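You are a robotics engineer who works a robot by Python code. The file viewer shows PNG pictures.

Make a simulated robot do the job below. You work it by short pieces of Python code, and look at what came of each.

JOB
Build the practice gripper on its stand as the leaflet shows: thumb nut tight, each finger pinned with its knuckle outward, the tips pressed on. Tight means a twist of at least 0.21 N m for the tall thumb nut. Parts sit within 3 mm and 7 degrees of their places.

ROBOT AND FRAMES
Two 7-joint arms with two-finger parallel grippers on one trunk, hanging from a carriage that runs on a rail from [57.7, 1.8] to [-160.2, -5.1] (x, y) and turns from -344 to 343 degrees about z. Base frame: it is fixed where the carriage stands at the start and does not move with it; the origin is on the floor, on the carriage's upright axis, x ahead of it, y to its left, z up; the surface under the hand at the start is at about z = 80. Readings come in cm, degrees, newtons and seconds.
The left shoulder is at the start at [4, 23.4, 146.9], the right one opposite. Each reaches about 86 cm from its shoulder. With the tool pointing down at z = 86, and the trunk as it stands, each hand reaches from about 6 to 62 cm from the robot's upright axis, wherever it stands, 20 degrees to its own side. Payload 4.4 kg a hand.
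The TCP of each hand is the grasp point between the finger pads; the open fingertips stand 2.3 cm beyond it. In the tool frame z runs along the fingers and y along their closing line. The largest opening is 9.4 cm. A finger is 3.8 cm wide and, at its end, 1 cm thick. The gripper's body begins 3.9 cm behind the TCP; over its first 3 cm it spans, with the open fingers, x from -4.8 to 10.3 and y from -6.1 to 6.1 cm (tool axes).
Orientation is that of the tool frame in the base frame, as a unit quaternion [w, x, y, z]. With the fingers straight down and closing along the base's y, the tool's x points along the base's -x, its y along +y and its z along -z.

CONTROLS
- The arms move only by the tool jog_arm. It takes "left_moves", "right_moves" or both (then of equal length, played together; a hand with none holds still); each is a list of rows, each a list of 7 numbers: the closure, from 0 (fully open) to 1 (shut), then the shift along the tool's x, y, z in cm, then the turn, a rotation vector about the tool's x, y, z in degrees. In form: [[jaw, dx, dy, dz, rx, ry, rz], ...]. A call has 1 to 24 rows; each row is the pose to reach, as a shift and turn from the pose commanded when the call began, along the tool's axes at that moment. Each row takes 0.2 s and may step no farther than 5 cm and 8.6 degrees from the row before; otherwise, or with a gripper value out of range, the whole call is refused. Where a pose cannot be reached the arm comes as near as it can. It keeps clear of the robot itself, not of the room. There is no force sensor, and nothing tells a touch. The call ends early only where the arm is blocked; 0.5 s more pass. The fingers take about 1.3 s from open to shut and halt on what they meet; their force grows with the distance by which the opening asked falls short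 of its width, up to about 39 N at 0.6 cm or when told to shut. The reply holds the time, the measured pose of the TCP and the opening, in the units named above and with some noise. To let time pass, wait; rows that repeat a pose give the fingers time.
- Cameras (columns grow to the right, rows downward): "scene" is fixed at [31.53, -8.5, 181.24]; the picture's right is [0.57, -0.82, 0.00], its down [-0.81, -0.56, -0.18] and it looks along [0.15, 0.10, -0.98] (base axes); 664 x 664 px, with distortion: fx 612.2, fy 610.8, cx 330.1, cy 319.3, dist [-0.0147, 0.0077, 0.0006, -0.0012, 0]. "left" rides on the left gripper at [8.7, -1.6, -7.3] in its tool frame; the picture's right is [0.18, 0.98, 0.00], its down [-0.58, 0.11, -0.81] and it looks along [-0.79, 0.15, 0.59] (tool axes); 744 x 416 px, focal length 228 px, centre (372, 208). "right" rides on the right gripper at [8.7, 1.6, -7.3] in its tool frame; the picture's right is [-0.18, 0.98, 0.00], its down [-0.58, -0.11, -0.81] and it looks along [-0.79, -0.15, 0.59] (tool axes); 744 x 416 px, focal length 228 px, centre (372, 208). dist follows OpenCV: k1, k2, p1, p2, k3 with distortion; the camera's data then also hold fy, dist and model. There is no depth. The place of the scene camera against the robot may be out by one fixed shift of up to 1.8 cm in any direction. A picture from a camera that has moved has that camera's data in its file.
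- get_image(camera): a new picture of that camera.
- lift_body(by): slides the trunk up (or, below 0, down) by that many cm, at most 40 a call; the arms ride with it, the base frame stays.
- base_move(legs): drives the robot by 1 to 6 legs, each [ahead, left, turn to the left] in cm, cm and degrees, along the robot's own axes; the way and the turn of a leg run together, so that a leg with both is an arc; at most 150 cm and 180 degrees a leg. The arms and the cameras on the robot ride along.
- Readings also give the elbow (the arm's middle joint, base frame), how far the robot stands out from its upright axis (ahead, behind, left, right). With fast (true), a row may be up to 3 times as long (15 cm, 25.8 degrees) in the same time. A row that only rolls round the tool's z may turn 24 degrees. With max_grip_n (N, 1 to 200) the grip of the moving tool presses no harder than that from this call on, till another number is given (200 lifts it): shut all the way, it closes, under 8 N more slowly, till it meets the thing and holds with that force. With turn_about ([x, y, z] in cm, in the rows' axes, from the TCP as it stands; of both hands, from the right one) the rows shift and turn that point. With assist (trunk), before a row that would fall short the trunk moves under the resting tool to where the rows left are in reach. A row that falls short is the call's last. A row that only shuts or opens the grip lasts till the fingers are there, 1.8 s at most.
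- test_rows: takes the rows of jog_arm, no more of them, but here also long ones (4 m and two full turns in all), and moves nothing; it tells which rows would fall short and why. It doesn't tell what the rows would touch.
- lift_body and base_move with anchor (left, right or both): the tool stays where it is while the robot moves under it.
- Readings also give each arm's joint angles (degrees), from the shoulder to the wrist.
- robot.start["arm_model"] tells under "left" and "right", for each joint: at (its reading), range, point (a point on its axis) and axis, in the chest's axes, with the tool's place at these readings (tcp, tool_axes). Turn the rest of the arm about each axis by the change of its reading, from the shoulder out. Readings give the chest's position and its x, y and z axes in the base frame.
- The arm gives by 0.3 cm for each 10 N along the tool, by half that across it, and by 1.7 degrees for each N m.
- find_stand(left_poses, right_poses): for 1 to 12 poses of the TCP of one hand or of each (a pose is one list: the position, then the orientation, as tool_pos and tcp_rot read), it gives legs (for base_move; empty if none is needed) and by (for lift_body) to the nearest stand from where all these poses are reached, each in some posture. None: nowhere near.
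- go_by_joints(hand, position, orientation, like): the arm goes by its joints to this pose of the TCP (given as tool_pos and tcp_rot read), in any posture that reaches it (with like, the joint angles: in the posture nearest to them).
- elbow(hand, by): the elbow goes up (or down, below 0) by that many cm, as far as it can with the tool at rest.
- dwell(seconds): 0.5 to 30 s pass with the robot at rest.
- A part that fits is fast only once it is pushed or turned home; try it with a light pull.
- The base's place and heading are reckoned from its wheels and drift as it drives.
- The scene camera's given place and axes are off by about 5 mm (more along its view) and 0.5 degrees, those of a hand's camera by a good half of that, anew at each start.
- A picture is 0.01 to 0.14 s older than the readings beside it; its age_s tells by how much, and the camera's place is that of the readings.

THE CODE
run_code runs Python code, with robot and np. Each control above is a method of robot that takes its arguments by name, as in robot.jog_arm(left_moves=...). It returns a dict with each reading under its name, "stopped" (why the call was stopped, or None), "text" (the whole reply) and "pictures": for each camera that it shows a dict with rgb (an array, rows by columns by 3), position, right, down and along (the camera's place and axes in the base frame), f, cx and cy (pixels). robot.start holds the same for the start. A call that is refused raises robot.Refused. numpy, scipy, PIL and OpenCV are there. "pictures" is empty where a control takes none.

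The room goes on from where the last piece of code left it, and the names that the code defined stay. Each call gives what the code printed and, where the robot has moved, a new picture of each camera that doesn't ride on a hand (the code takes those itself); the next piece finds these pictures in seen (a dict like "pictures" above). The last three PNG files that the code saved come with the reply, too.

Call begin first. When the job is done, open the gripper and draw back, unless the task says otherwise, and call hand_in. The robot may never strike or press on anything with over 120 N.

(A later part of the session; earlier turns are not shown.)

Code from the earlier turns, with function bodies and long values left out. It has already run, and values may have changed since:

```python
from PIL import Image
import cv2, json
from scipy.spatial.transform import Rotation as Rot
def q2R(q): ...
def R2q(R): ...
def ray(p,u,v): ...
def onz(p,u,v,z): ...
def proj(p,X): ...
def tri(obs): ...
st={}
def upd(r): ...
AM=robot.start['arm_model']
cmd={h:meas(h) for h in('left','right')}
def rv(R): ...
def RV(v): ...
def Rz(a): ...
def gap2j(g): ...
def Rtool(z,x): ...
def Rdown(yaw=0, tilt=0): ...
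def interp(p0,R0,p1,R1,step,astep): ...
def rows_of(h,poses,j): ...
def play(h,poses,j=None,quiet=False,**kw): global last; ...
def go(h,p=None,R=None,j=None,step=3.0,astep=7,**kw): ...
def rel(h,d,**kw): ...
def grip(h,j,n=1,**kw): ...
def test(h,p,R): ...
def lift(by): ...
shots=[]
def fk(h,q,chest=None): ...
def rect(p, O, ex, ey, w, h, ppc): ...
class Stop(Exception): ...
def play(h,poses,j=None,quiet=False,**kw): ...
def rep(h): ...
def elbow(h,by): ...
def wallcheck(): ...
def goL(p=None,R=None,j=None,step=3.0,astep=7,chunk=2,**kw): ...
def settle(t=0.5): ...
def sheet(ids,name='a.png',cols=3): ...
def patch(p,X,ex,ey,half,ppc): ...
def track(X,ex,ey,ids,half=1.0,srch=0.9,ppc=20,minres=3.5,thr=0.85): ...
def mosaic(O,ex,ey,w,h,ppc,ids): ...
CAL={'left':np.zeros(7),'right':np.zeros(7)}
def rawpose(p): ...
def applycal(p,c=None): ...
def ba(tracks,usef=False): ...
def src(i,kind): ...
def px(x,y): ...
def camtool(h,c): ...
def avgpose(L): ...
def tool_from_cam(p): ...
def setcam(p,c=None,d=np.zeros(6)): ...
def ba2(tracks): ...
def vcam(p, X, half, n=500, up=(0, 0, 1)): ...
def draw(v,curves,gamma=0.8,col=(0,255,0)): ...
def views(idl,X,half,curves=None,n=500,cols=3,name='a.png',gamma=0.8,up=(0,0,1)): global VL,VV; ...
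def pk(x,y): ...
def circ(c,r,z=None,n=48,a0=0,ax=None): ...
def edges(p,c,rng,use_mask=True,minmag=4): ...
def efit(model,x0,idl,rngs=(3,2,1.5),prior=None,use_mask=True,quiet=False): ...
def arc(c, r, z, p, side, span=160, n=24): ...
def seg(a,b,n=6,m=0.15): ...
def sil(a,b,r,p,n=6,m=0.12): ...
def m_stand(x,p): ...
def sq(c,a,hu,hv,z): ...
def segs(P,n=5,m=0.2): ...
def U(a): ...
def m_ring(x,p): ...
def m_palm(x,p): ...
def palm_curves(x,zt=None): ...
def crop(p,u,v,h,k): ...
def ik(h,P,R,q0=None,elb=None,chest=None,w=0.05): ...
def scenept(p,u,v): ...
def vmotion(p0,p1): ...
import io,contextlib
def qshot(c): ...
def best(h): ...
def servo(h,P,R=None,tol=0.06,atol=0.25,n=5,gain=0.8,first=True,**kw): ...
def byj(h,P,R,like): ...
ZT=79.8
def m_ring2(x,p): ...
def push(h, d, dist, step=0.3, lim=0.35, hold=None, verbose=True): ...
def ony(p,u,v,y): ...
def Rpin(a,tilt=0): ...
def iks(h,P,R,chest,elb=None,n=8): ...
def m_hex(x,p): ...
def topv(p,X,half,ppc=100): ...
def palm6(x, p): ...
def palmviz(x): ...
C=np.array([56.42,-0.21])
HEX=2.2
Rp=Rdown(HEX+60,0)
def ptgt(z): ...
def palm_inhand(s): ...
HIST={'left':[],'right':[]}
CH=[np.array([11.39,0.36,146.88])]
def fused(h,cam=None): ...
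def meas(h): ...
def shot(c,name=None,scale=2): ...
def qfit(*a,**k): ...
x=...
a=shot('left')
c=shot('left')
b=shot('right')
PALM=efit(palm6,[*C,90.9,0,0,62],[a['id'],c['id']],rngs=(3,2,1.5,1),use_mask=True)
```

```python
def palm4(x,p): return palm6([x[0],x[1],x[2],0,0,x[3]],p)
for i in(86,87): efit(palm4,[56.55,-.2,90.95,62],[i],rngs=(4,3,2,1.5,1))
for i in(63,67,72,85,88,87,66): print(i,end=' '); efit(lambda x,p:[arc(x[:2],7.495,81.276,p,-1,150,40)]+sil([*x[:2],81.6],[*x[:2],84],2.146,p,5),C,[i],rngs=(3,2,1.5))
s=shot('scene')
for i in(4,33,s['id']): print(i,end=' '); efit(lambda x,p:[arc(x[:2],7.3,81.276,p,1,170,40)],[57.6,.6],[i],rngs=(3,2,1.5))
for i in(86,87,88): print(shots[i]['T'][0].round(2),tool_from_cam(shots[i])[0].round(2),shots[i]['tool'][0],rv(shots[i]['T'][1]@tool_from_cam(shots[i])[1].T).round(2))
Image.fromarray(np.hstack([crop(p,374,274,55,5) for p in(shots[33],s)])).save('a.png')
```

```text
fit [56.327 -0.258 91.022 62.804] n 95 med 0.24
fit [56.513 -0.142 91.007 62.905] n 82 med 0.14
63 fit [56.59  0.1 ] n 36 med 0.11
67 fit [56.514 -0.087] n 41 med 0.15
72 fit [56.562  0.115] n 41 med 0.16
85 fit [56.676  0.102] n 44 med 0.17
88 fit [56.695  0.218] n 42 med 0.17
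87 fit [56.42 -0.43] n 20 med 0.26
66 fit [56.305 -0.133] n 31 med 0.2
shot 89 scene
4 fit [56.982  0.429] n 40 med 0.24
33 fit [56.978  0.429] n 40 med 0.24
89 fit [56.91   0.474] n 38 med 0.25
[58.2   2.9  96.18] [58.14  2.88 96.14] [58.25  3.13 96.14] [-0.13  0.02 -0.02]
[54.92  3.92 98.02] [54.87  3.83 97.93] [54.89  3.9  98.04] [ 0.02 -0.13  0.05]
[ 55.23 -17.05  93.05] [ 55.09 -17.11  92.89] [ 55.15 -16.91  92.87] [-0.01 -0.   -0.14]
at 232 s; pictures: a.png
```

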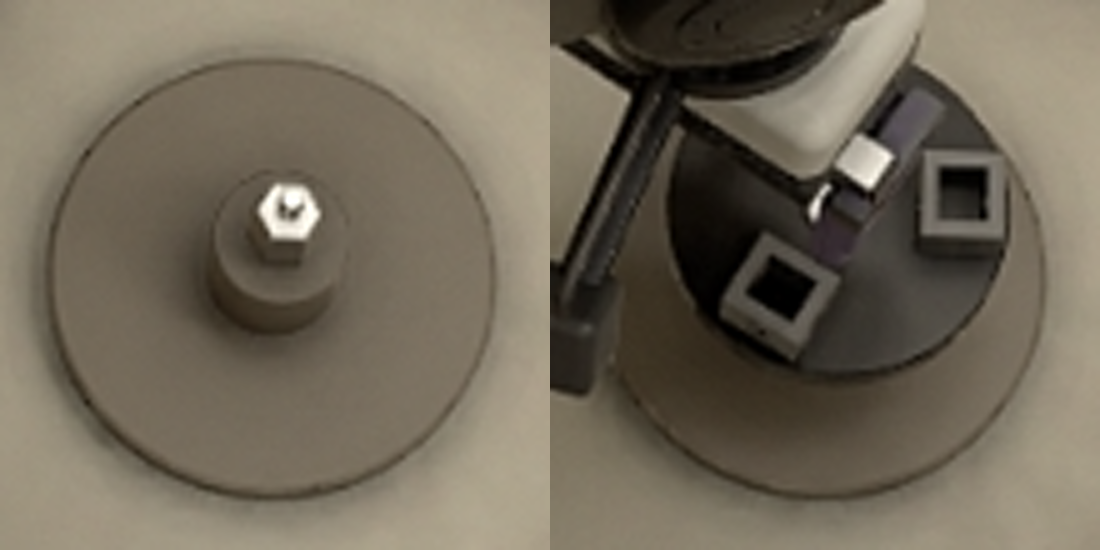

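```python
go('right',[54,-24,100],Rdown(20,0))
cL=[86,87]
goL([56.4,0,98],Rdown(0,0))
for y,t in [(-45,0),(-90,0),(-135,0),(-90,25),(-30,30),(0,0),(0,-20),(45,0),(90,0),(125,0),(60,-20),(20,25)]:
    R=Rdown(y,t); P=np.r_[C,91]-R@[0.5,0,7]
    goL(P,R,step=3,astep=8); settle(); cL.append(qshot('left')['id'])
goL([54,6,100],Rdown(0,0)); goL([50,17,98],Rdown(0,0))
sheet(cL[2:],cols=3)
```

```text
right at [ 54.2  -24.11 100.01] err [ 0.2  -0.11  0.01] rerr [-0.3 -0.2 -0.1] gap 9.35 q [31.4, 43.9, -61.8, 101.2, 48.1, -81.4, 30.4] elb [ 32. -47. 123.] cz 146.95
left at [56.49 -0.09 98.2 ] err [ 0.09 -0.09  0.2 ] rerr [ 0.2 -0.3  0.3] gap 9.4 q [22.5, -0.5, -43.0, 80.4, 14.7, -97.3, 42.8] elb [ 32.  21. 113.] cz 146.95
left at [56.87 -0.53 98.21] err [0.1  0.03 0.21] rerr [ 0.1 -0.1 -0.2] gap 9.4 q [29.1, 4.0, -53.9, 78.7, 25.3, -93.6, 5.7] elb [ 35.  24. 115.] cz 146.95
left at [56.39 -0.67 98.11] err [-0.03  0.04  0.11] rerr [ 0.  -0.2  0.1] gap 9.4 q [34.9, 7.7, -64.6, 79.4, 34.2, -89.6, -31.5] elb [ 38.  26. 117.] cz 146.95
left at [55.96 -0.55 97.87] err [-0.11  0.01 -0.13] rerr [-0.1 -0.   0.1] gap 9.4 q [40.8, 10.5, -74.7, 80.1, 42.0, -84.8, -70.0] elb [ 41.  28. 119.] cz 146.95
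tucked [ 35.4  27.3 115.6]
tucked [ 28.5  24.6 111.7]
left at [56.62  2.38 97.52] err [ 0.2   0.08 -0.04] rerr [ 0.  -0.2 -0. ] gap 9.4 q [15.0, 3.5, -29.6, 85.6, 32.0, -84.5, -60.8] elb [ 28.  25. 111.] cz 146.86
left at [53.81  1.46 97.48] err [0.04 0.14 0.17] rerr [0.  0.1 0.1] gap 9.4 q [-3.6, -10.0, -20.3, 97.9, -4.4, -68.7, -12.5] elb [ 16.  16. 110.] cz 146.87
left at [57.08 -0.17 98.15] err [0.16 0.04 0.15] rerr [ 0.  -0.4  0. ] gap 9.4 q [16.8, -9.7, -28.7, 79.2, -0.4, -98.2, 29.9] elb [ 29.  16. 113.] cz 146.96
left at [59.25 -0.18 97.38] err [-0.03  0.03 -0.03] rerr [-0.2  0.4  0. ] gap 9.4 q [30.0, -12.6, -24.6, 55.5, 11.6, -105.8, 28.1] elb [ 36.  14. 117.] cz 147.0
left at [56.84  0.1  98.1 ] err [ 0.07 -0.05  0.1 ] rerr [ 0.  -0.1 -0.2] gap 9.4 q [16.8, -8.9, -29.2, 79.7, 0.6, -98.5, 75.1] elb [ 29.  16. 112.] cz 146.97
left at [56.45  0.1  98.03] err [ 0.03 -0.19  0.03] rerr [ 0.1 -0.2 -0. ] gap 9.4 q [15.8, -9.3, -28.6, 80.7, -0.5, -98.8, 119.6] elb [ 28.  16. 112.] cz 146.81
left at [56.06  0.13 97.99] err [-0.07 -0.07 -0.01] rerr [ 0.3 -0.  -0.2] gap 9.4 q [15.6, -9.0, -29.2, 81.2, -0.3, -99.2, 155.0] elb [ 28.  16. 112.] cz 146.85
left at [57.95  2.22 97.33] err [ 0.1  -0.05 -0.08] rerr [0.3 0.1 0.1] gap 9.4 q [23.1, 1.9, -33.5, 75.3, 33.8, -93.3, 92.7] elb [ 32.  24. 114.] cz 146.94
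left at [53.98 -0.96 97.56] err [-0.09  0.11  0.01] rerr [ 0.1  0.3 -0. ] gap 9.4 q [24.9, 6.8, -65.8, 88.6, 0.7, -90.5, 83.6] elb [ 32.  26. 114.] cz 146.91
tucked [ 28.8  26.3 111.8]
left at [ 53.95   5.91 100.04] err [-0.05 -0.09  0.04] rerr [-0.3 -0.3 -0.1] gap 9.4 q [20.1, 10.1, -44.4, 94.1, 21.5, -100.9, 45.1] elb [ 30.  28. 113.] cz 146.93
tucked [ 25.9  26.6 111. ]
tucked [ 21.9  27.5 110.1]
tucked [ 19.   25.4 109.6]
left at [49.86 16.91 98.25] err [-0.14 -0.09  0.25] rerr [ 0.   0.2 -0.1] gap 9.4 q [0.6, 4.0, -15.3, 104.5, 4.1, -104.1, 15.9] elb [ 19.  25. 110.] cz 146.86
at 282 s; pictures: scene, a.png
```

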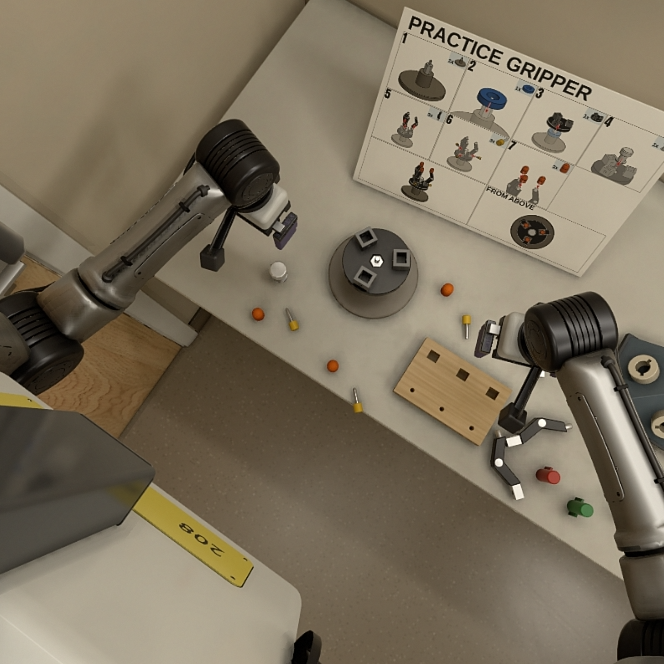

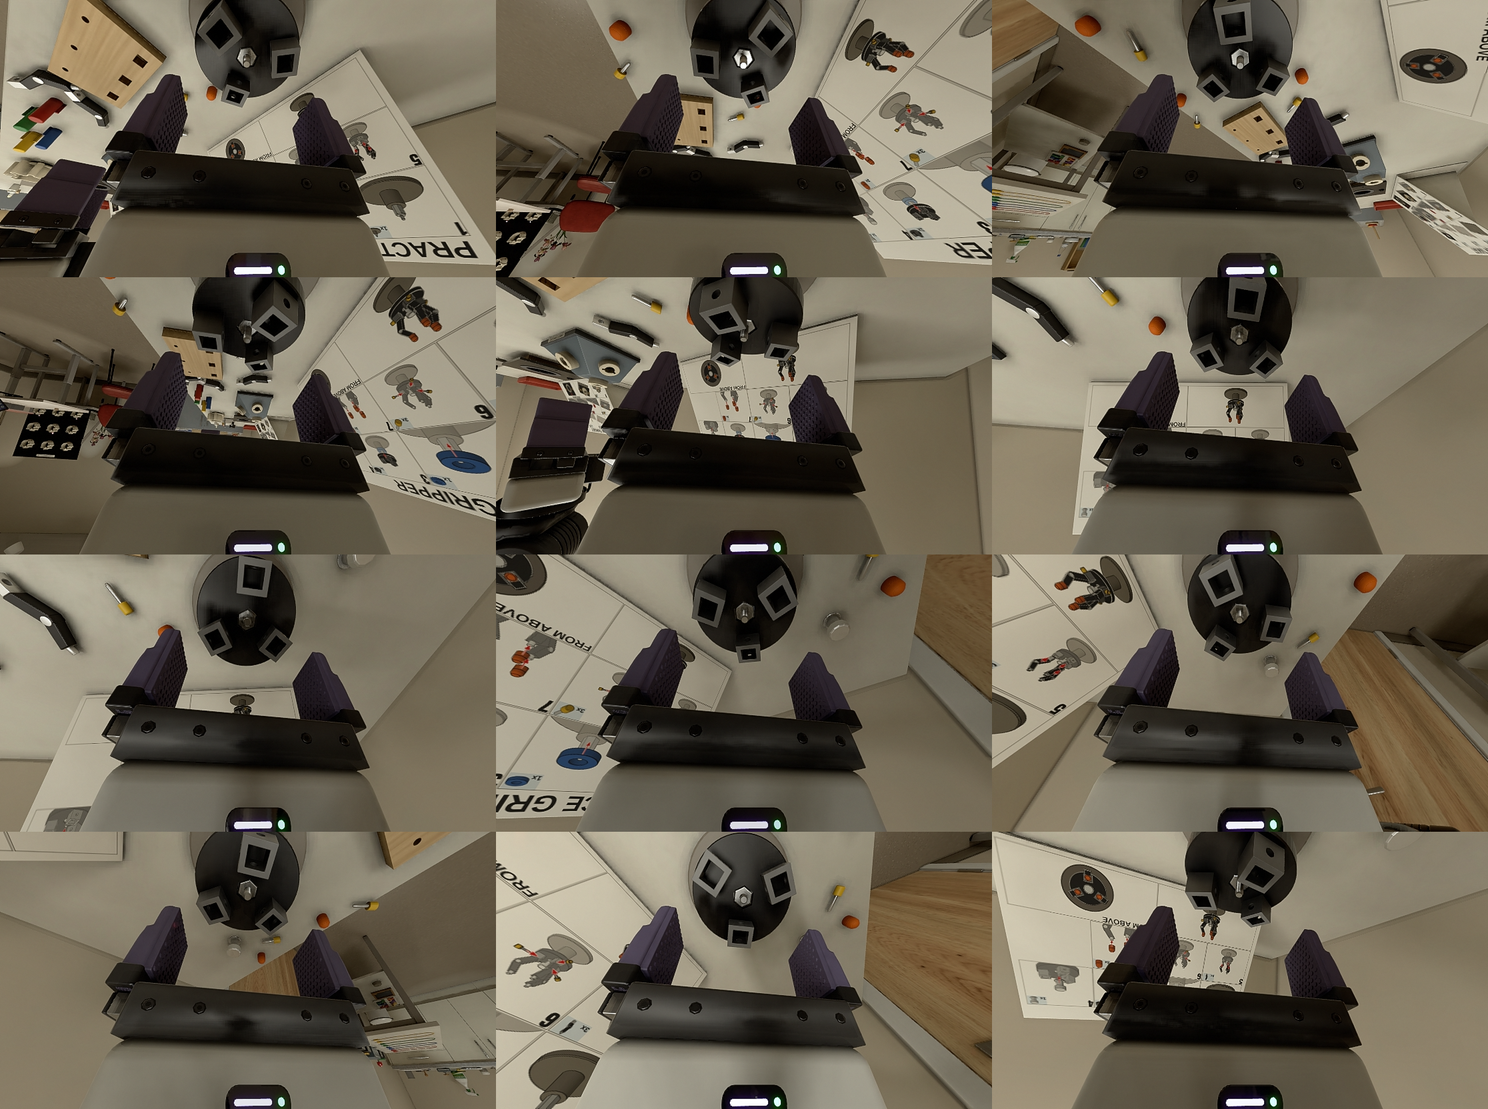

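```python
cR=[]
goL([48,19,98],Rdown(0,0))
go('right',[56.4,-6,100],Rdown(0,0))
for y,t in [(0,0),(45,0),(90,0),(135,0),(90,25),(30,30),(0,-20),(-45,0),(-90,0),(-120,0),(-60,-20),(-20,25)]:
    R=Rdown(y,t); P=np.r_[C,91]-R@[0.5,0,7]
    go('right',P,R,step=3,astep=8,quiet=True); settle(); cR.append(qshot('right')['id'])
go('right',[55,-8,100],Rdown(0,0)); go('right',[54,-22,100],Rdown(20,0))
for i in cL+cR:
    x=qfit(palm4,[56.45,-.2,91,62.8],[i],rngs=(4,3,2,1.5,1)); p=shots[i]; p['palm']=x
    print(i,x.round(2),rv(p['T'][1]@Rdown(0,0).T).round(0))
```

```text
left at [47.87 19.04 98.33] err [-0.13  0.04  0.33] rerr [-0.   0.1 -0.1] gap 9.4 q [-2.7, 6.3, -13.6, 108.5, 5.6, -104.3, 15.0] elb [ 16.  27. 110.] cz 146.86
right at [56.64 -5.85 99.83] err [ 0.24  0.15 -0.17] rerr [-0.3 -0.   0. ] gap 9.35 q [34.6, 18.6, -62.7, 89.8, 38.5, -91.7, 57.5] elb [ 38. -32. 118.] cz 146.88
right at [55.22 -7.91 99.87] err [ 0.22  0.09 -0.13] rerr [ 0.1 -0.   0.2] gap 9.35 q [26.4, 18.3, -52.3, 94.1, 31.8, -96.2, 51.0] elb [ 33. -33. 115.] cz 146.82
right at [ 54.21 -22.01 100.08] err [ 0.21 -0.01  0.08] rerr [-0.  -0.1  0.2] gap 9.35 q [24.6, 38.0, -51.2, 101.3, 42.4, -88.2, 26.5] elb [ 30. -44. 119.] cz 146.88
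86 [56.33 -0.26 91.02 62.8 ] [-0.  0. 62.]
87 [56.51 -0.14 91.01 62.9 ] [ 0. -0.  0.]
90 [56.35 -0.27 91.02 62.81] [  0.  -0. -45.]
91 [56.41 -0.21 91.02 62.79] [  0.  -0. -90.]
92 [56.4  -0.25 90.99 62.84] [   0.   -0. -135.]
93 [56.49 -0.31 90.9  62.76] [-19. -20. -89.]
94 [56.58 -0.19 91.04 62.91] [ -8. -29. -29.]
95 [56.44 -0.16 91.   62.77] [ 0. -0. -0.]
96 [56.4  -0.17 90.95 62.92] [-0. 20. -0.]
97 [56.35 -0.22 90.99 62.79] [-0.  0. 45.]
98 [56.4  -0.28 90.96 62.86] [-0. -0. 90.]
99 [56.36 -0.23 90.93 62.91] [  0.  -0. 125.]
100 [56.38 -0.29 90.98 62.86] [-10.  18.  60.]
101 [56.43 -0.15 90.93 62.82] [  4. -24.  20.]
102 [56.51 -0.17 90.88 62.82] [-0. -0.  0.]
103 [56.48 -0.15 90.9  62.8 ] [ 0.  0. 45.]
104 [56.48 -0.12 90.98 62.83] [ 0.  0. 90.]
105 [56.5  -0.14 90.98 62.82] [ -0.  -0. 135.]
106 [56.54  0.   91.01 63.  ] [ 20. -20.  88.]
107 [56.5  -0.17 91.04 62.71] [  8. -29.  29.]
108 [56.35 -0.11 91.01 62.79] [-0. 20. -0.]
109 [56.47 -0.2  90.94 62.76] [  0.   0. -45.]
110 [56.44 -0.13 90.94 62.8 ] [ -0.  -0. -90.]
111 [56.41 -0.08 90.99 62.8 ] [   0.    0. -120.]
112 [56.44 -0.12 90.92 62.99] [ 10.  18. -59.]
113 [56.47 -0.18 91.07 62.89] [ -5. -25. -20.]
at 314 s; pictures: scene
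```

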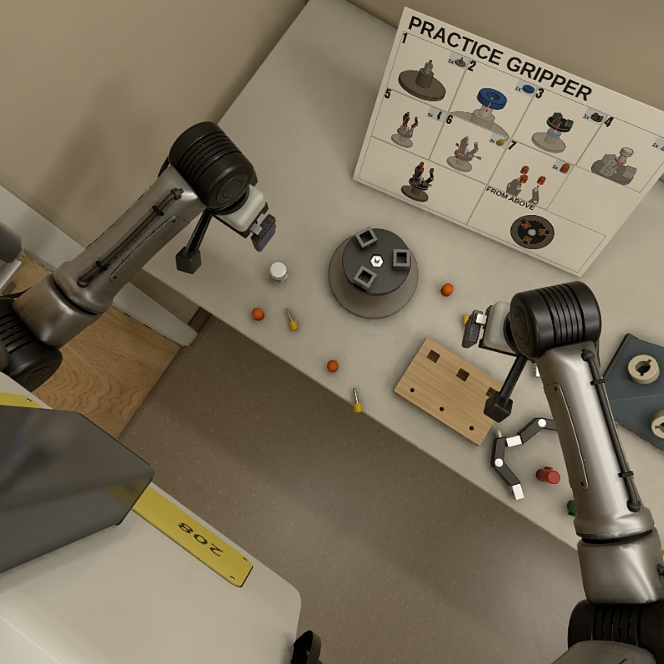

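```python
PALM=np.array([56.44,-0.18,90.98,62.82])
q,e,el=ik('left',np.array([47.54,12.7,92]),Rdown(0,0),elb=(1,17)); print(q,e,el)
byj('left',[47.54,12.7,94],Rdown(0,0),q); wallcheck()
goL([47.54,12.7,89]); settle(); a=shot('left')
N=np.array([47.54,12.70])
def nutviz(c,z0,a0=0): return [circ(c,1.4,z0+.1),circ(c,.95,z0+.3),circ(c,1.55,z0+2.45,12,a0),circ(c,1.55,z0+3.65,12,a0),circ(c,1.35,z0+3.85,12,a0)]
views([a,59,61],[*N,81.8],3,nutviz(N,ZT),n=560,gamma=0.8)
Image.fromarray(topv(a,[*N,83.65],2.5,140)).save('b.png')
```

```text
[ -5.1  -9.6  -8.1  96.2 -10.2 -92.4   6.6] 0.0 [ 15.2  17.  109.9]
left at [47.57 12.64 93.98] err [ 0.03 -0.06 -0.02] rerr [ 0.1  0.3 -0. ] gap 9.4 q [-5.1, -9.7, -8.7, 99.6, -10.4, -96.1, 6.5] elb [ 15.  17. 110.] cz 146.98
left at [47.66 12.65 88.76] err [ 0.12 -0.05 -0.24] rerr [0.  0.2 0. ] gap 9.4 q [-4.3, -9.0, -7.9, 89.9, -9.5, -87.1, 7.5] elb [ 16.  18. 110.] cz 146.98
shot 114 left
at 316 s; pictures: scene, a.png, b.png
```

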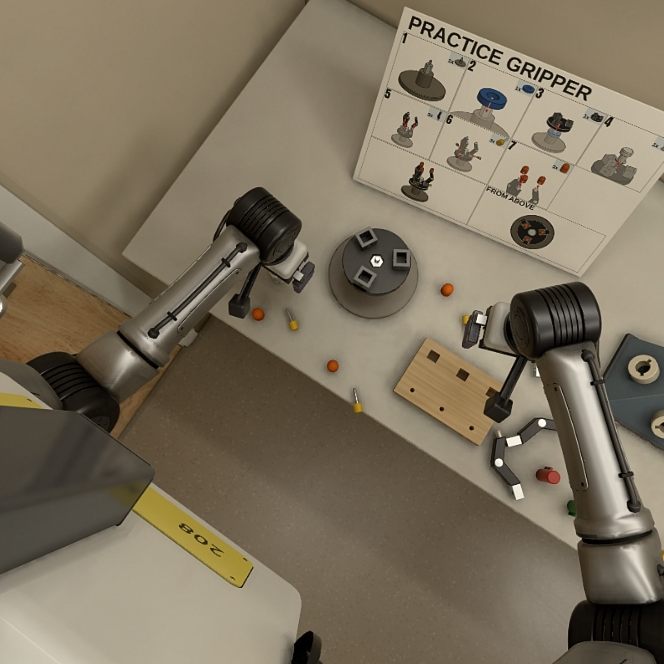

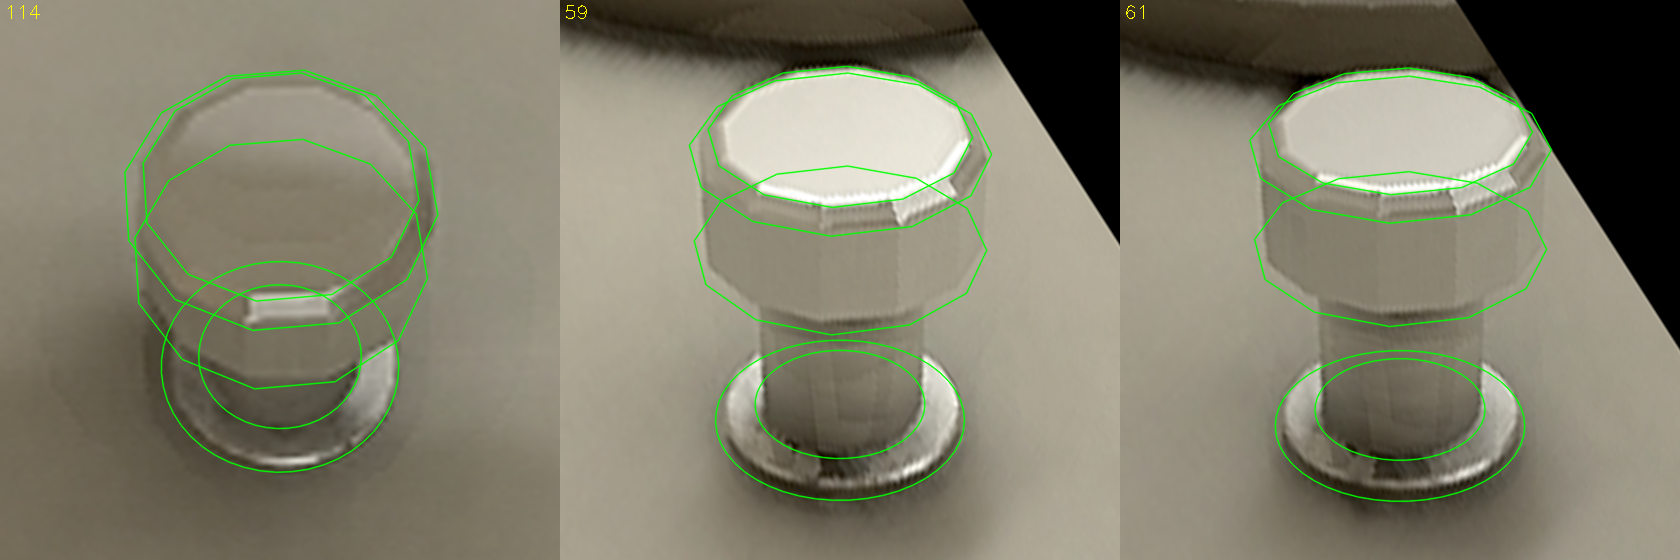

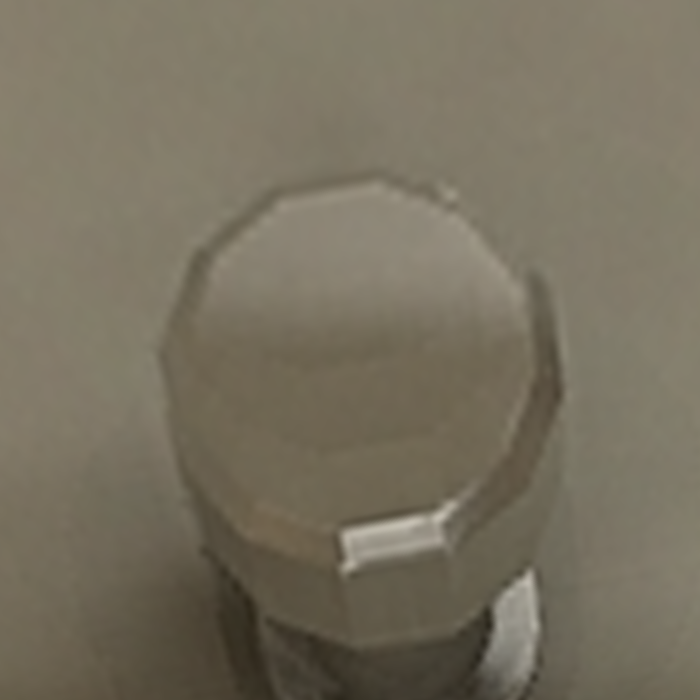

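```python
N=np.array([47.52,12.66])
goL([*N,87],Rdown(10.7,0),j=gap2j(5))
servo('left',[*N,84.8],Rdown(10.7,0),tol=0.05,step=1)
a=shot('left')
grip('left',1.0,max_grip_n=20); settle(); rep('left')
goL(cmd['left'][0]+[0,0,3],step=1); settle(); b=shot('left','left')
def nutviz(c,z0,a0=0): return [circ(c,1.37,z0+.1),circ(c,.92,z0+.3),circ(c,1.47,z0+2.5,12,a0),circ(c,1.47,z0+3.7,12,a0),circ(c,1.29,z0+3.88,12,a0)]
P,R=b['T']
views([b],P-[0,0,3],3,nutviz(P,P[2]-5.0,-4.3),n=800,gamma=0.7)
```

```text
left at [47.57 12.51 86.87] err [ 0.05 -0.15 -0.13] rerr [-0.   0.3  0.1] gap 4.98 q [-4.0, -10.7, -5.6, 86.1, -11.0, -83.5, 16.8] elb [ 16.  16. 110.] cz 146.95
left servo 5 at [47.41 12.6  84.77] res [0.11 0.06 0.03] [ 0.2  0.4 -0. ] gap 4.98 q [-3.6, -10.3, -5.3, 82.0, -10.6, -79.1, 17.2] elb [ 16.  17. 110.]
shot 115 left
left at [47.41 12.61 84.76] err [-0.09 -0.14  0.01] rerr [-0.1 -0.1  0.1] gap 2.88 q [-3.6, -10.3, -5.3, 82.0, -10.6, -79.1, 17.2] elb [ 16.  17. 110.] cz 146.95
left at [47.41 12.61 84.76] err [-0.09 -0.14  0.01] rerr [-0.1 -0.1  0.1] gap 2.88 q [-3.6, -10.3, -5.3, 82.0, -10.6, -79.1, 17.2] elb [ 16.  17. 110.] cz 146.95
left at [47.4  12.61 87.73] err [-0.1  -0.14 -0.03] rerr [-0.1 -0.1 -0. ] gap 2.88 q [-4.8, -10.7, -5.8, 88.4, -11.0, -84.3, 16.4] elb [ 16.  17. 110.] cz 146.95
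shot 116 left
at 327 s; pictures: scene, left.png, a.png
```

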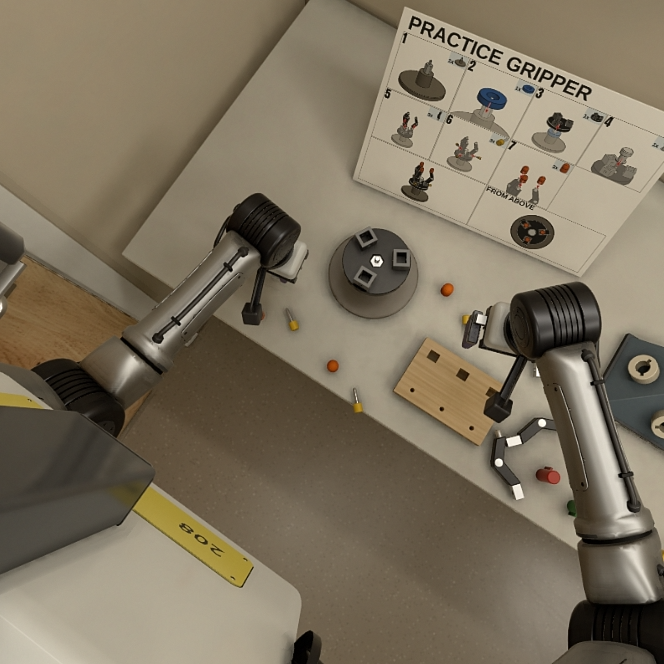

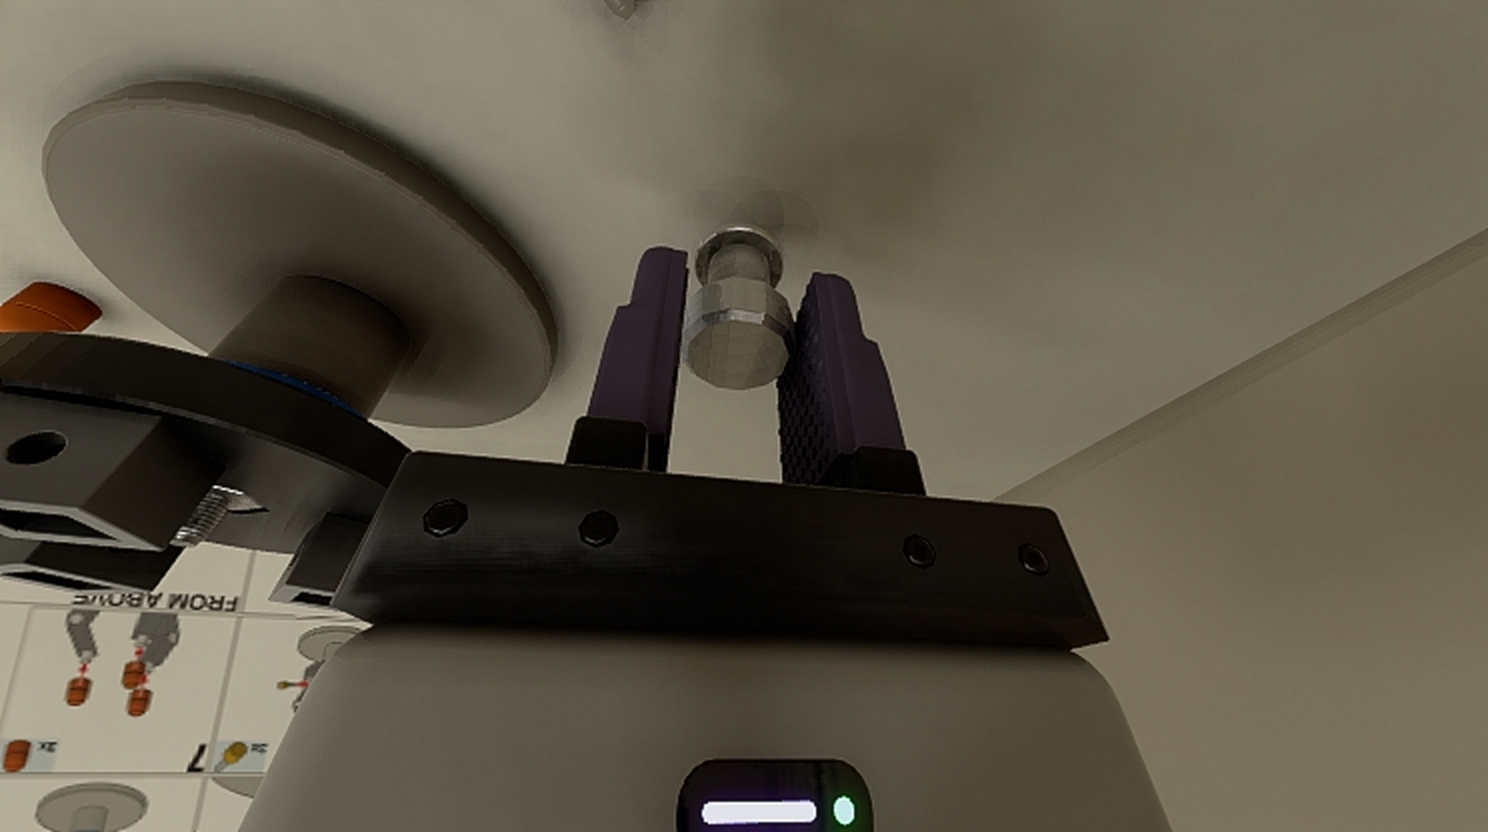

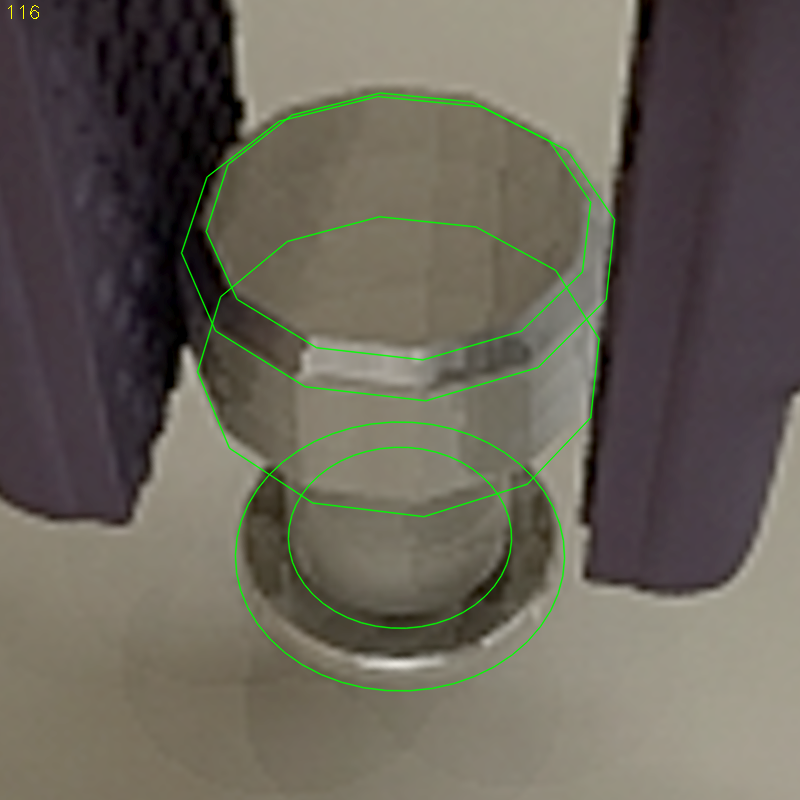

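```python
def box(x0,x1,y0,y1,z0,z1): return np.array([[x,y,z] for x in(x0,x1) for y in(y0,y1) for z in(z0,z1)],float)
BODY={'left':[(200,224),(530,251),(560,325),(592,416),(115,416),(163,300)],'right':[(215,241),(535,211),(566,290),(622,416),(155,416),(192,305)]}
def mkmask(p,held=()):
    h=p['cam']; k=camtool(h,CAL[h]); m=np.ones((416,744),np.uint8); g=p['gap']/2
    cv2.fillPoly(m,[np.array(BODY[h],np.int32)],0)
    B=list(held)
    for s in(1,-1): B+=[box(-1.75,2.15,s*(g-.1),s*(g+1.15),0.5,2.4),box(-1.75,2.2,s*(g-.1),s*(g+1.6),-4,0.8)]
    for b in B: cv2.fillConvexPoly(m,cv2.convexHull(np.round(proj(k,b)).astype(np.int32)),0)
    p['mask']=cv2.erode(m,np.ones((3,3),np.uint8)); return p
HELD={'left':[],'right':[]}
def vshot(h,model=None,x0=None,verbose=False):
    # picture, with the pose corrected so that the palm in it stands at PALM
    p=mkmask(qshot(h),HELD[h]); model=model or palm4; ref=PALM if x0 is None else x0
    x=qfit(model,ref,[p['id']],rngs=(3,2,1.5,1),prior=[.3,.3,.1,.3]); d=ref[:3]-x[:3]; da=ref[3]-x[3]
    p['T0']=p['T']; P,R=p['T']; p['T']=(ref[:3]+Rz(da)@(P-x[:3]),Rz(da)@R); setcam(p); p['dv']=np.r_[d,da]
    if verbose: print('vshot',p['id'],'corr',p['dv'].round(2))
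    return p
def vservo(h,P,R,pt=np.zeros(3),tol=0.05,atol=0.4,n=8,gain=0.7,first=True,w=(1,1,1),vs=None,**kw):
    # bring tool point pt to P, measured against the palm
    P=np.array(P,float); pt=np.array(pt,float)
    if first: go(h,P-R@pt,R,quiet=True,**kw)
    for k in range(n+1):
        settle(); s=(vs or vshot)(h); p,Rm=s['T']; e=P-(p+Rm@pt); a=rv(R@Rm.T)
        if (np.linalg.norm(e*w)<tol and np.linalg.norm(a)<atol) or k==n: break
        if np.linalg.norm(e)>0.9: print('large error',e); raise Stop()
        c,Rc=cmd[h]; Rn=RV(a*gain*(np.linalg.norm(a)>atol*.7))@Rc
        go(h,c+Rc@pt+gain*e-Rn@pt,Rn,quiet=True)
    print(h,'vservo',k,'shot',s['id'],'res',e.round(2),a.round(1),'corr',s['dv'].round(2),'q',st[h+'_joint angles'],'elb',np.round(st[h+'_elbow']))
    return s
nut_t=np.array([-0.1,0,4.97]); HELD['left']=[box(-1.7,1.5,-1.6,1.6,1.0,5.0)]
goL([47.5,12.6,97.5],step=2)
goL([*PALM[:2],97.5],Rdown(70,0))
goL([*PALM[:2],97.0],Rdown(130,0))
go('right',[57.5,-16,94],Rdown(80,28))
s=vservo('left',[*PALM[:2],90.5],Rdown(130,0),nut_t,step=1)
b=shot('right')
P,R=s['T']; nb=P+R@nut_t
views([s,b],[*PALM[:2],90.5],4,palmviz([*PALM[:3],0,0,PALM[3]])[:9]+[circ(nb,1.37,nb[2]+.1),circ(PALM,.39,90)],n=750,gamma=0.6)
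```

```text
left at [47.57 12.33 97.47] err [ 0.07 -0.27 -0.03] rerr [-0.1 -0.1  0. ] gap 2.88 q [-4.9, -9.5, -10.4, 105.3, -10.4, -101.5, 18.0] elb [ 15.  17. 110.] cz 146.95
STOPPED stopped in row 1 (left hand): the arm was blocked; the commanded pose is now the measured one
left at [47.47 12.14 97.39] err [0. 0. 0.] rerr [0. 0. 0.] gap 2.88 q [9.1, 19.2, -41.9, 105.3, 20.4, -98.2, 55.1] elb [ 23.  34. 112.] cz 146.91
Traceback (most recent call last):
  File "code49", line 33, in <module>
    goL([*PALM[:2],97.5],Rdown(70,0))
    ~~~^^^^^^^^^^^^^^^^^^^^^^^^^^^^^^
  File "code10", line 11, in goL
    play('left',ps[i:i+n],j,quiet=True,**kw); i+=n
    ~~~~^^^^^^^^^^^^^^^^^^^^^^^^^^^^^^^^^^^^
  File "code8", line 6, in play
    if not ok: raise Stop()
               ^^^^^^^^^^^^
Stop
at 331 s; pictures: scene
```

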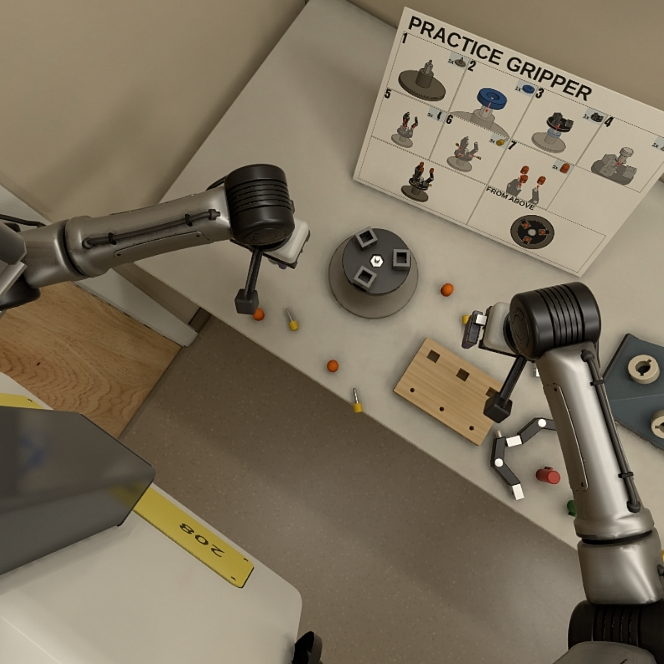

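```python
print(last['text'][-400:])
elbow('left',-1.5)
cmd['left']=meas('left')
a=shot('left','left'); print(st['stands out'])
```

```text
119.43]
left joints allow a turn about the tool's z of: [290.0, -120.0]
trunk travel left (down, up): [-60.6, 16.4]
robot x, y, heading: [11.7, 0.41, 0.0]
stands out: [48.1, 9.4, 41.3, 52.9]
chest position: [11.44, 0.22, 146.91]
chest axes: [[1.0, 0.0046, 0.0], [-0.0046, 1.0, -0.0006], [0.0, 0.0006, 1.0]]
stopped in row 1 (left hand): the arm was blocked; the commanded pose is now the measured one
left at [47.56 12.1  97.47] err [ 0.09 -0.04  0.08] rerr [ 0.  0. -0.] gap 2.88 q [4.7, 13.7, -34.4, 105.2, 14.1, -100.6, 47.5] elb [ 21.  31. 111.] cz 146.93
[48.2, 9.4, 37.9, 52.8]
shot 117 left
[48.2, 9.4, 37.9, 52.8]
at 332 s; pictures: scene, left.png
```

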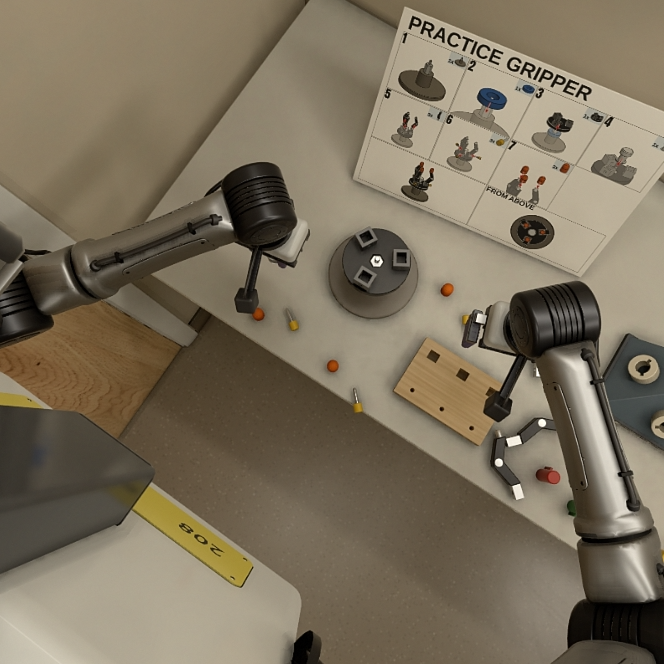

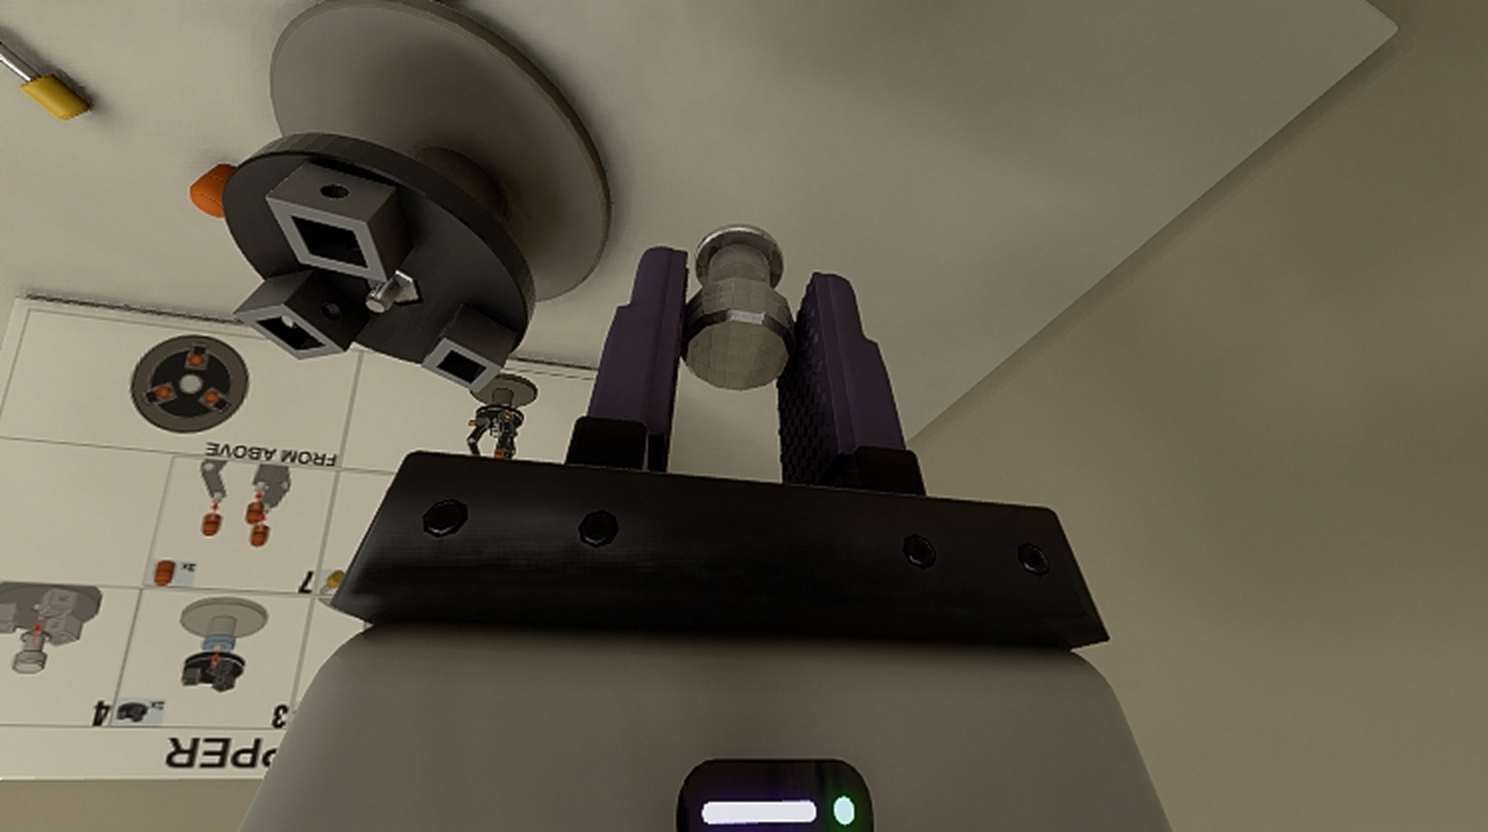

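```python
print(st['chest axes'],st['chest position'],st['robot x, y, heading'])
def jac(h,q):
    p,R,pts=fk(h,q,CH[0]); J=np.zeros((6,7))
    for i in range(7):
        d=np.zeros(7);d[i]=0.01; p2,R2,_=fk(h,q+d,CH[0]); J[:3,i]=(p2-p)/.01; J[3:,i]=rv(R2@R.T)/.01
    return p,R,pts,J
def predict(h,poses):
    q=np.array(st[h+'_joint angles'],float); out=[]
    for P,R in poses:
        for it in range(4):
            p,Rr,pts,J=jac(h,q); e=np.r_[P-p,rv(R@Rr.T)]; q=q+J.T@np.linalg.solve(J@J.T+1e-5*np.eye(6),e)
        p,Rr,pts=fk(h,q,CH[0]); out.append((q.copy(),pts[3],np.linalg.norm(p-P)))
    return out
def safe(h,poses):
    rg=np.array(AM[h]['range'])
    for q,el,e in predict(h,poses):
        m=np.minimum(q-rg[:,0],rg[:,1]-q)
        bad=e>0.2 or m.min()<6 or (h=='left' and (el[1]>29.5 or (q[1]<-8 and q[0]<10) or q[1]<-14))
        if bad: print('UNSAFE predicted',h,q.round(0),el.round(0),round(e,2)); raise Stop()
def goL(p=None,R=None,j=None,step=3.0,astep=7,**kw):
    p0,R0=cmd['left']; p=p0 if p is None else np.array(p,float); R=R0 if R is None else R
    ps=interp(p0,R0,p,R,step,astep); i=0; safe('left',ps)
    while i<len(ps):
        e=st['left_elbow'][1]; n=1 if e>27 else (2 if e>24 else 4)
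        safe('left',ps[i:i+n]); play('left',ps[i:i+n],j,quiet=True,**kw); i+=n; wallcheck()
    rep('left')
def jpath(h,q1,n=6):
    q0=np.array(st[h+'_joint angles'])
    for t in np.linspace(0,1,n):
        p,R,pts=fk(h,q0+(np.array(q1)-q0)*t); print('  ',p.round(1),'z',R[:,2].round(2),'elb',pts[3].round(0),'wrist',pts[5].round(0))
P=np.array([*PALM[:2],99.]); q,e,el=ik('left',P,Rdown(10,0),elb=(1,20)); print(q,e,el); jpath('left',q)
byj('left',P,Rdown(10,0),q); wallcheck()
print([ (q.round(0),el.round(0)) for q,el,e in predict('left',interp(P,Rdown(10,0),P,Rdown(125,0),3,20))])
```

```text
[[1.0, 0.0048, 0.0], [-0.0048, 1.0, 0.0], [0.0, 0.0, 1.0]] [11.44, 0.26, 146.93] [11.7, 0.41, 0.0]
[ 20.7  -2.8 -38.9  81.6  10.9 -99.4  49.3] 0.0 [ 30.8  20.  112.9]
   [47.5 12.  97.5] z [ 0.01 -0.   -1.  ] elb [ 21.  31. 110.] wrist [ 47.  12. 114.]
   [49.5  9.7 97.3] z [ 0.   -0.01 -1.  ] elb [ 23.  29. 110.] wrist [ 49.  10. 114.]
   [51.4  7.4 97.4] z [ 0.   -0.01 -1.  ] elb [ 25.  27. 111.] wrist [ 51.   8. 114.]
   [53.2  4.9 97.7] z [-0.   -0.01 -1.  ] elb [ 27.  24. 111.] wrist [ 53.   5. 114.]
   [54.9  2.4 98.3] z [-0.   -0.01 -1.  ] elb [ 29.  22. 112.] wrist [ 55.   2. 114.]
   [56.5 -0.2 99. ] z [ 0. -0. -1.] elb [ 31.  20. 113.] wrist [ 56.  -0. 115.]
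left at [56.44 -0.1  99.02] err [-0.    0.08  0.02] rerr [ 0.1 -0.  -0. ] gap 2.88 q [20.5, -3.1, -38.6, 81.6, 10.4, -99.6, 49.0] elb [ 31.  20. 113.] cz 146.92
[(array([  18.,   -6.,  -34.,   81.,    5., -100.,   64.]), array([ 29.,  18., 113.])), (array([  16.,   -9.,  -29.,   81.,    0., -100.,   79.]), array([ 28.,  16., 112.])), (array([  15.,  -13.,  -24.,   81.,   -5., -100.,   93.]), array([ 27.,  14., 113.])), (array([ 13., -16., -20.,  81., -11., -99., 108.]), array([ 26.,  12., 113.])), (array([ 12., -20., -15.,  81., -16., -98., 123.]), array([ 25.,  10., 113.])), (array([ 11., -24., -11.,  81., -21., -97., 138.]), array([ 25.,   8., 114.]))]
at 333 s; pictures: scene
```

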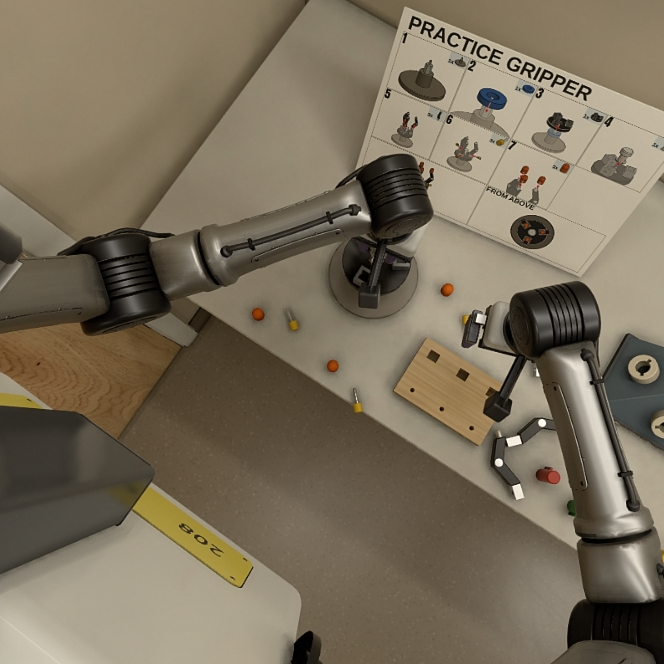

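```python
P=np.array([*PALM[:2],98.]); q,e,el=ik('left',P,Rdown(120,0),q0=np.array(st['left_joint angles'])+[0,0,0,0,0,0,110],elb=(1,18.5)); print(q,e,el)
byj('left',P,Rdown(120,0),q); wallcheck()
go('right',[57.5,-17,94],Rdown(80,28))
s=vservo('left',[*PALM[:2],90.5],Rdown(120,0),nut_t,step=1)
b=shot('right')
P,R=s['T']; nb=P+R@nut_t
views([s,b],[*PALM[:2],90.5],4,palmviz([*PALM[:3],0,0,PALM[3]])[:9]+[circ(nb,1.37,nb[2]+.1),circ(PALM,.39,90)],n=750,gamma=0.6)
```

```text
[ 18.7  -5.4 -35.   80.    6.5 -98.3 155.5] 0.0 [ 29.7  18.5 112.6]
left at [56.37 -0.25 97.99] err [-0.07 -0.07 -0.01] rerr [ 0.  -0.   0.1] gap 2.88 q [17.3, -7.4, -32.0, 80.2, 3.1, -98.6, 153.0] elb [ 29.  17. 113.] cz 146.91
right at [ 57.8  -16.84  93.93] err [ 0.3   0.16 -0.07] rerr [ 0.2 -0.2  0.2] gap 9.35 q [27.6, 35.9, -58.6, 83.9, 65.6, -53.3, -49.2] elb [ 32. -43. 119.] cz 146.91
left vservo 1 shot 119 res [-0.02 -0.04 -0.  ] [-0.  0. -0.] corr [0.08 0.03 0.06 0.  ] q [17.5, -7.1, -32.7, 75.7, 3.7, -94.1, 153.3] elb [ 29.  18. 112.]
shot 120 right
at 342 s; pictures: scene, a.png
```

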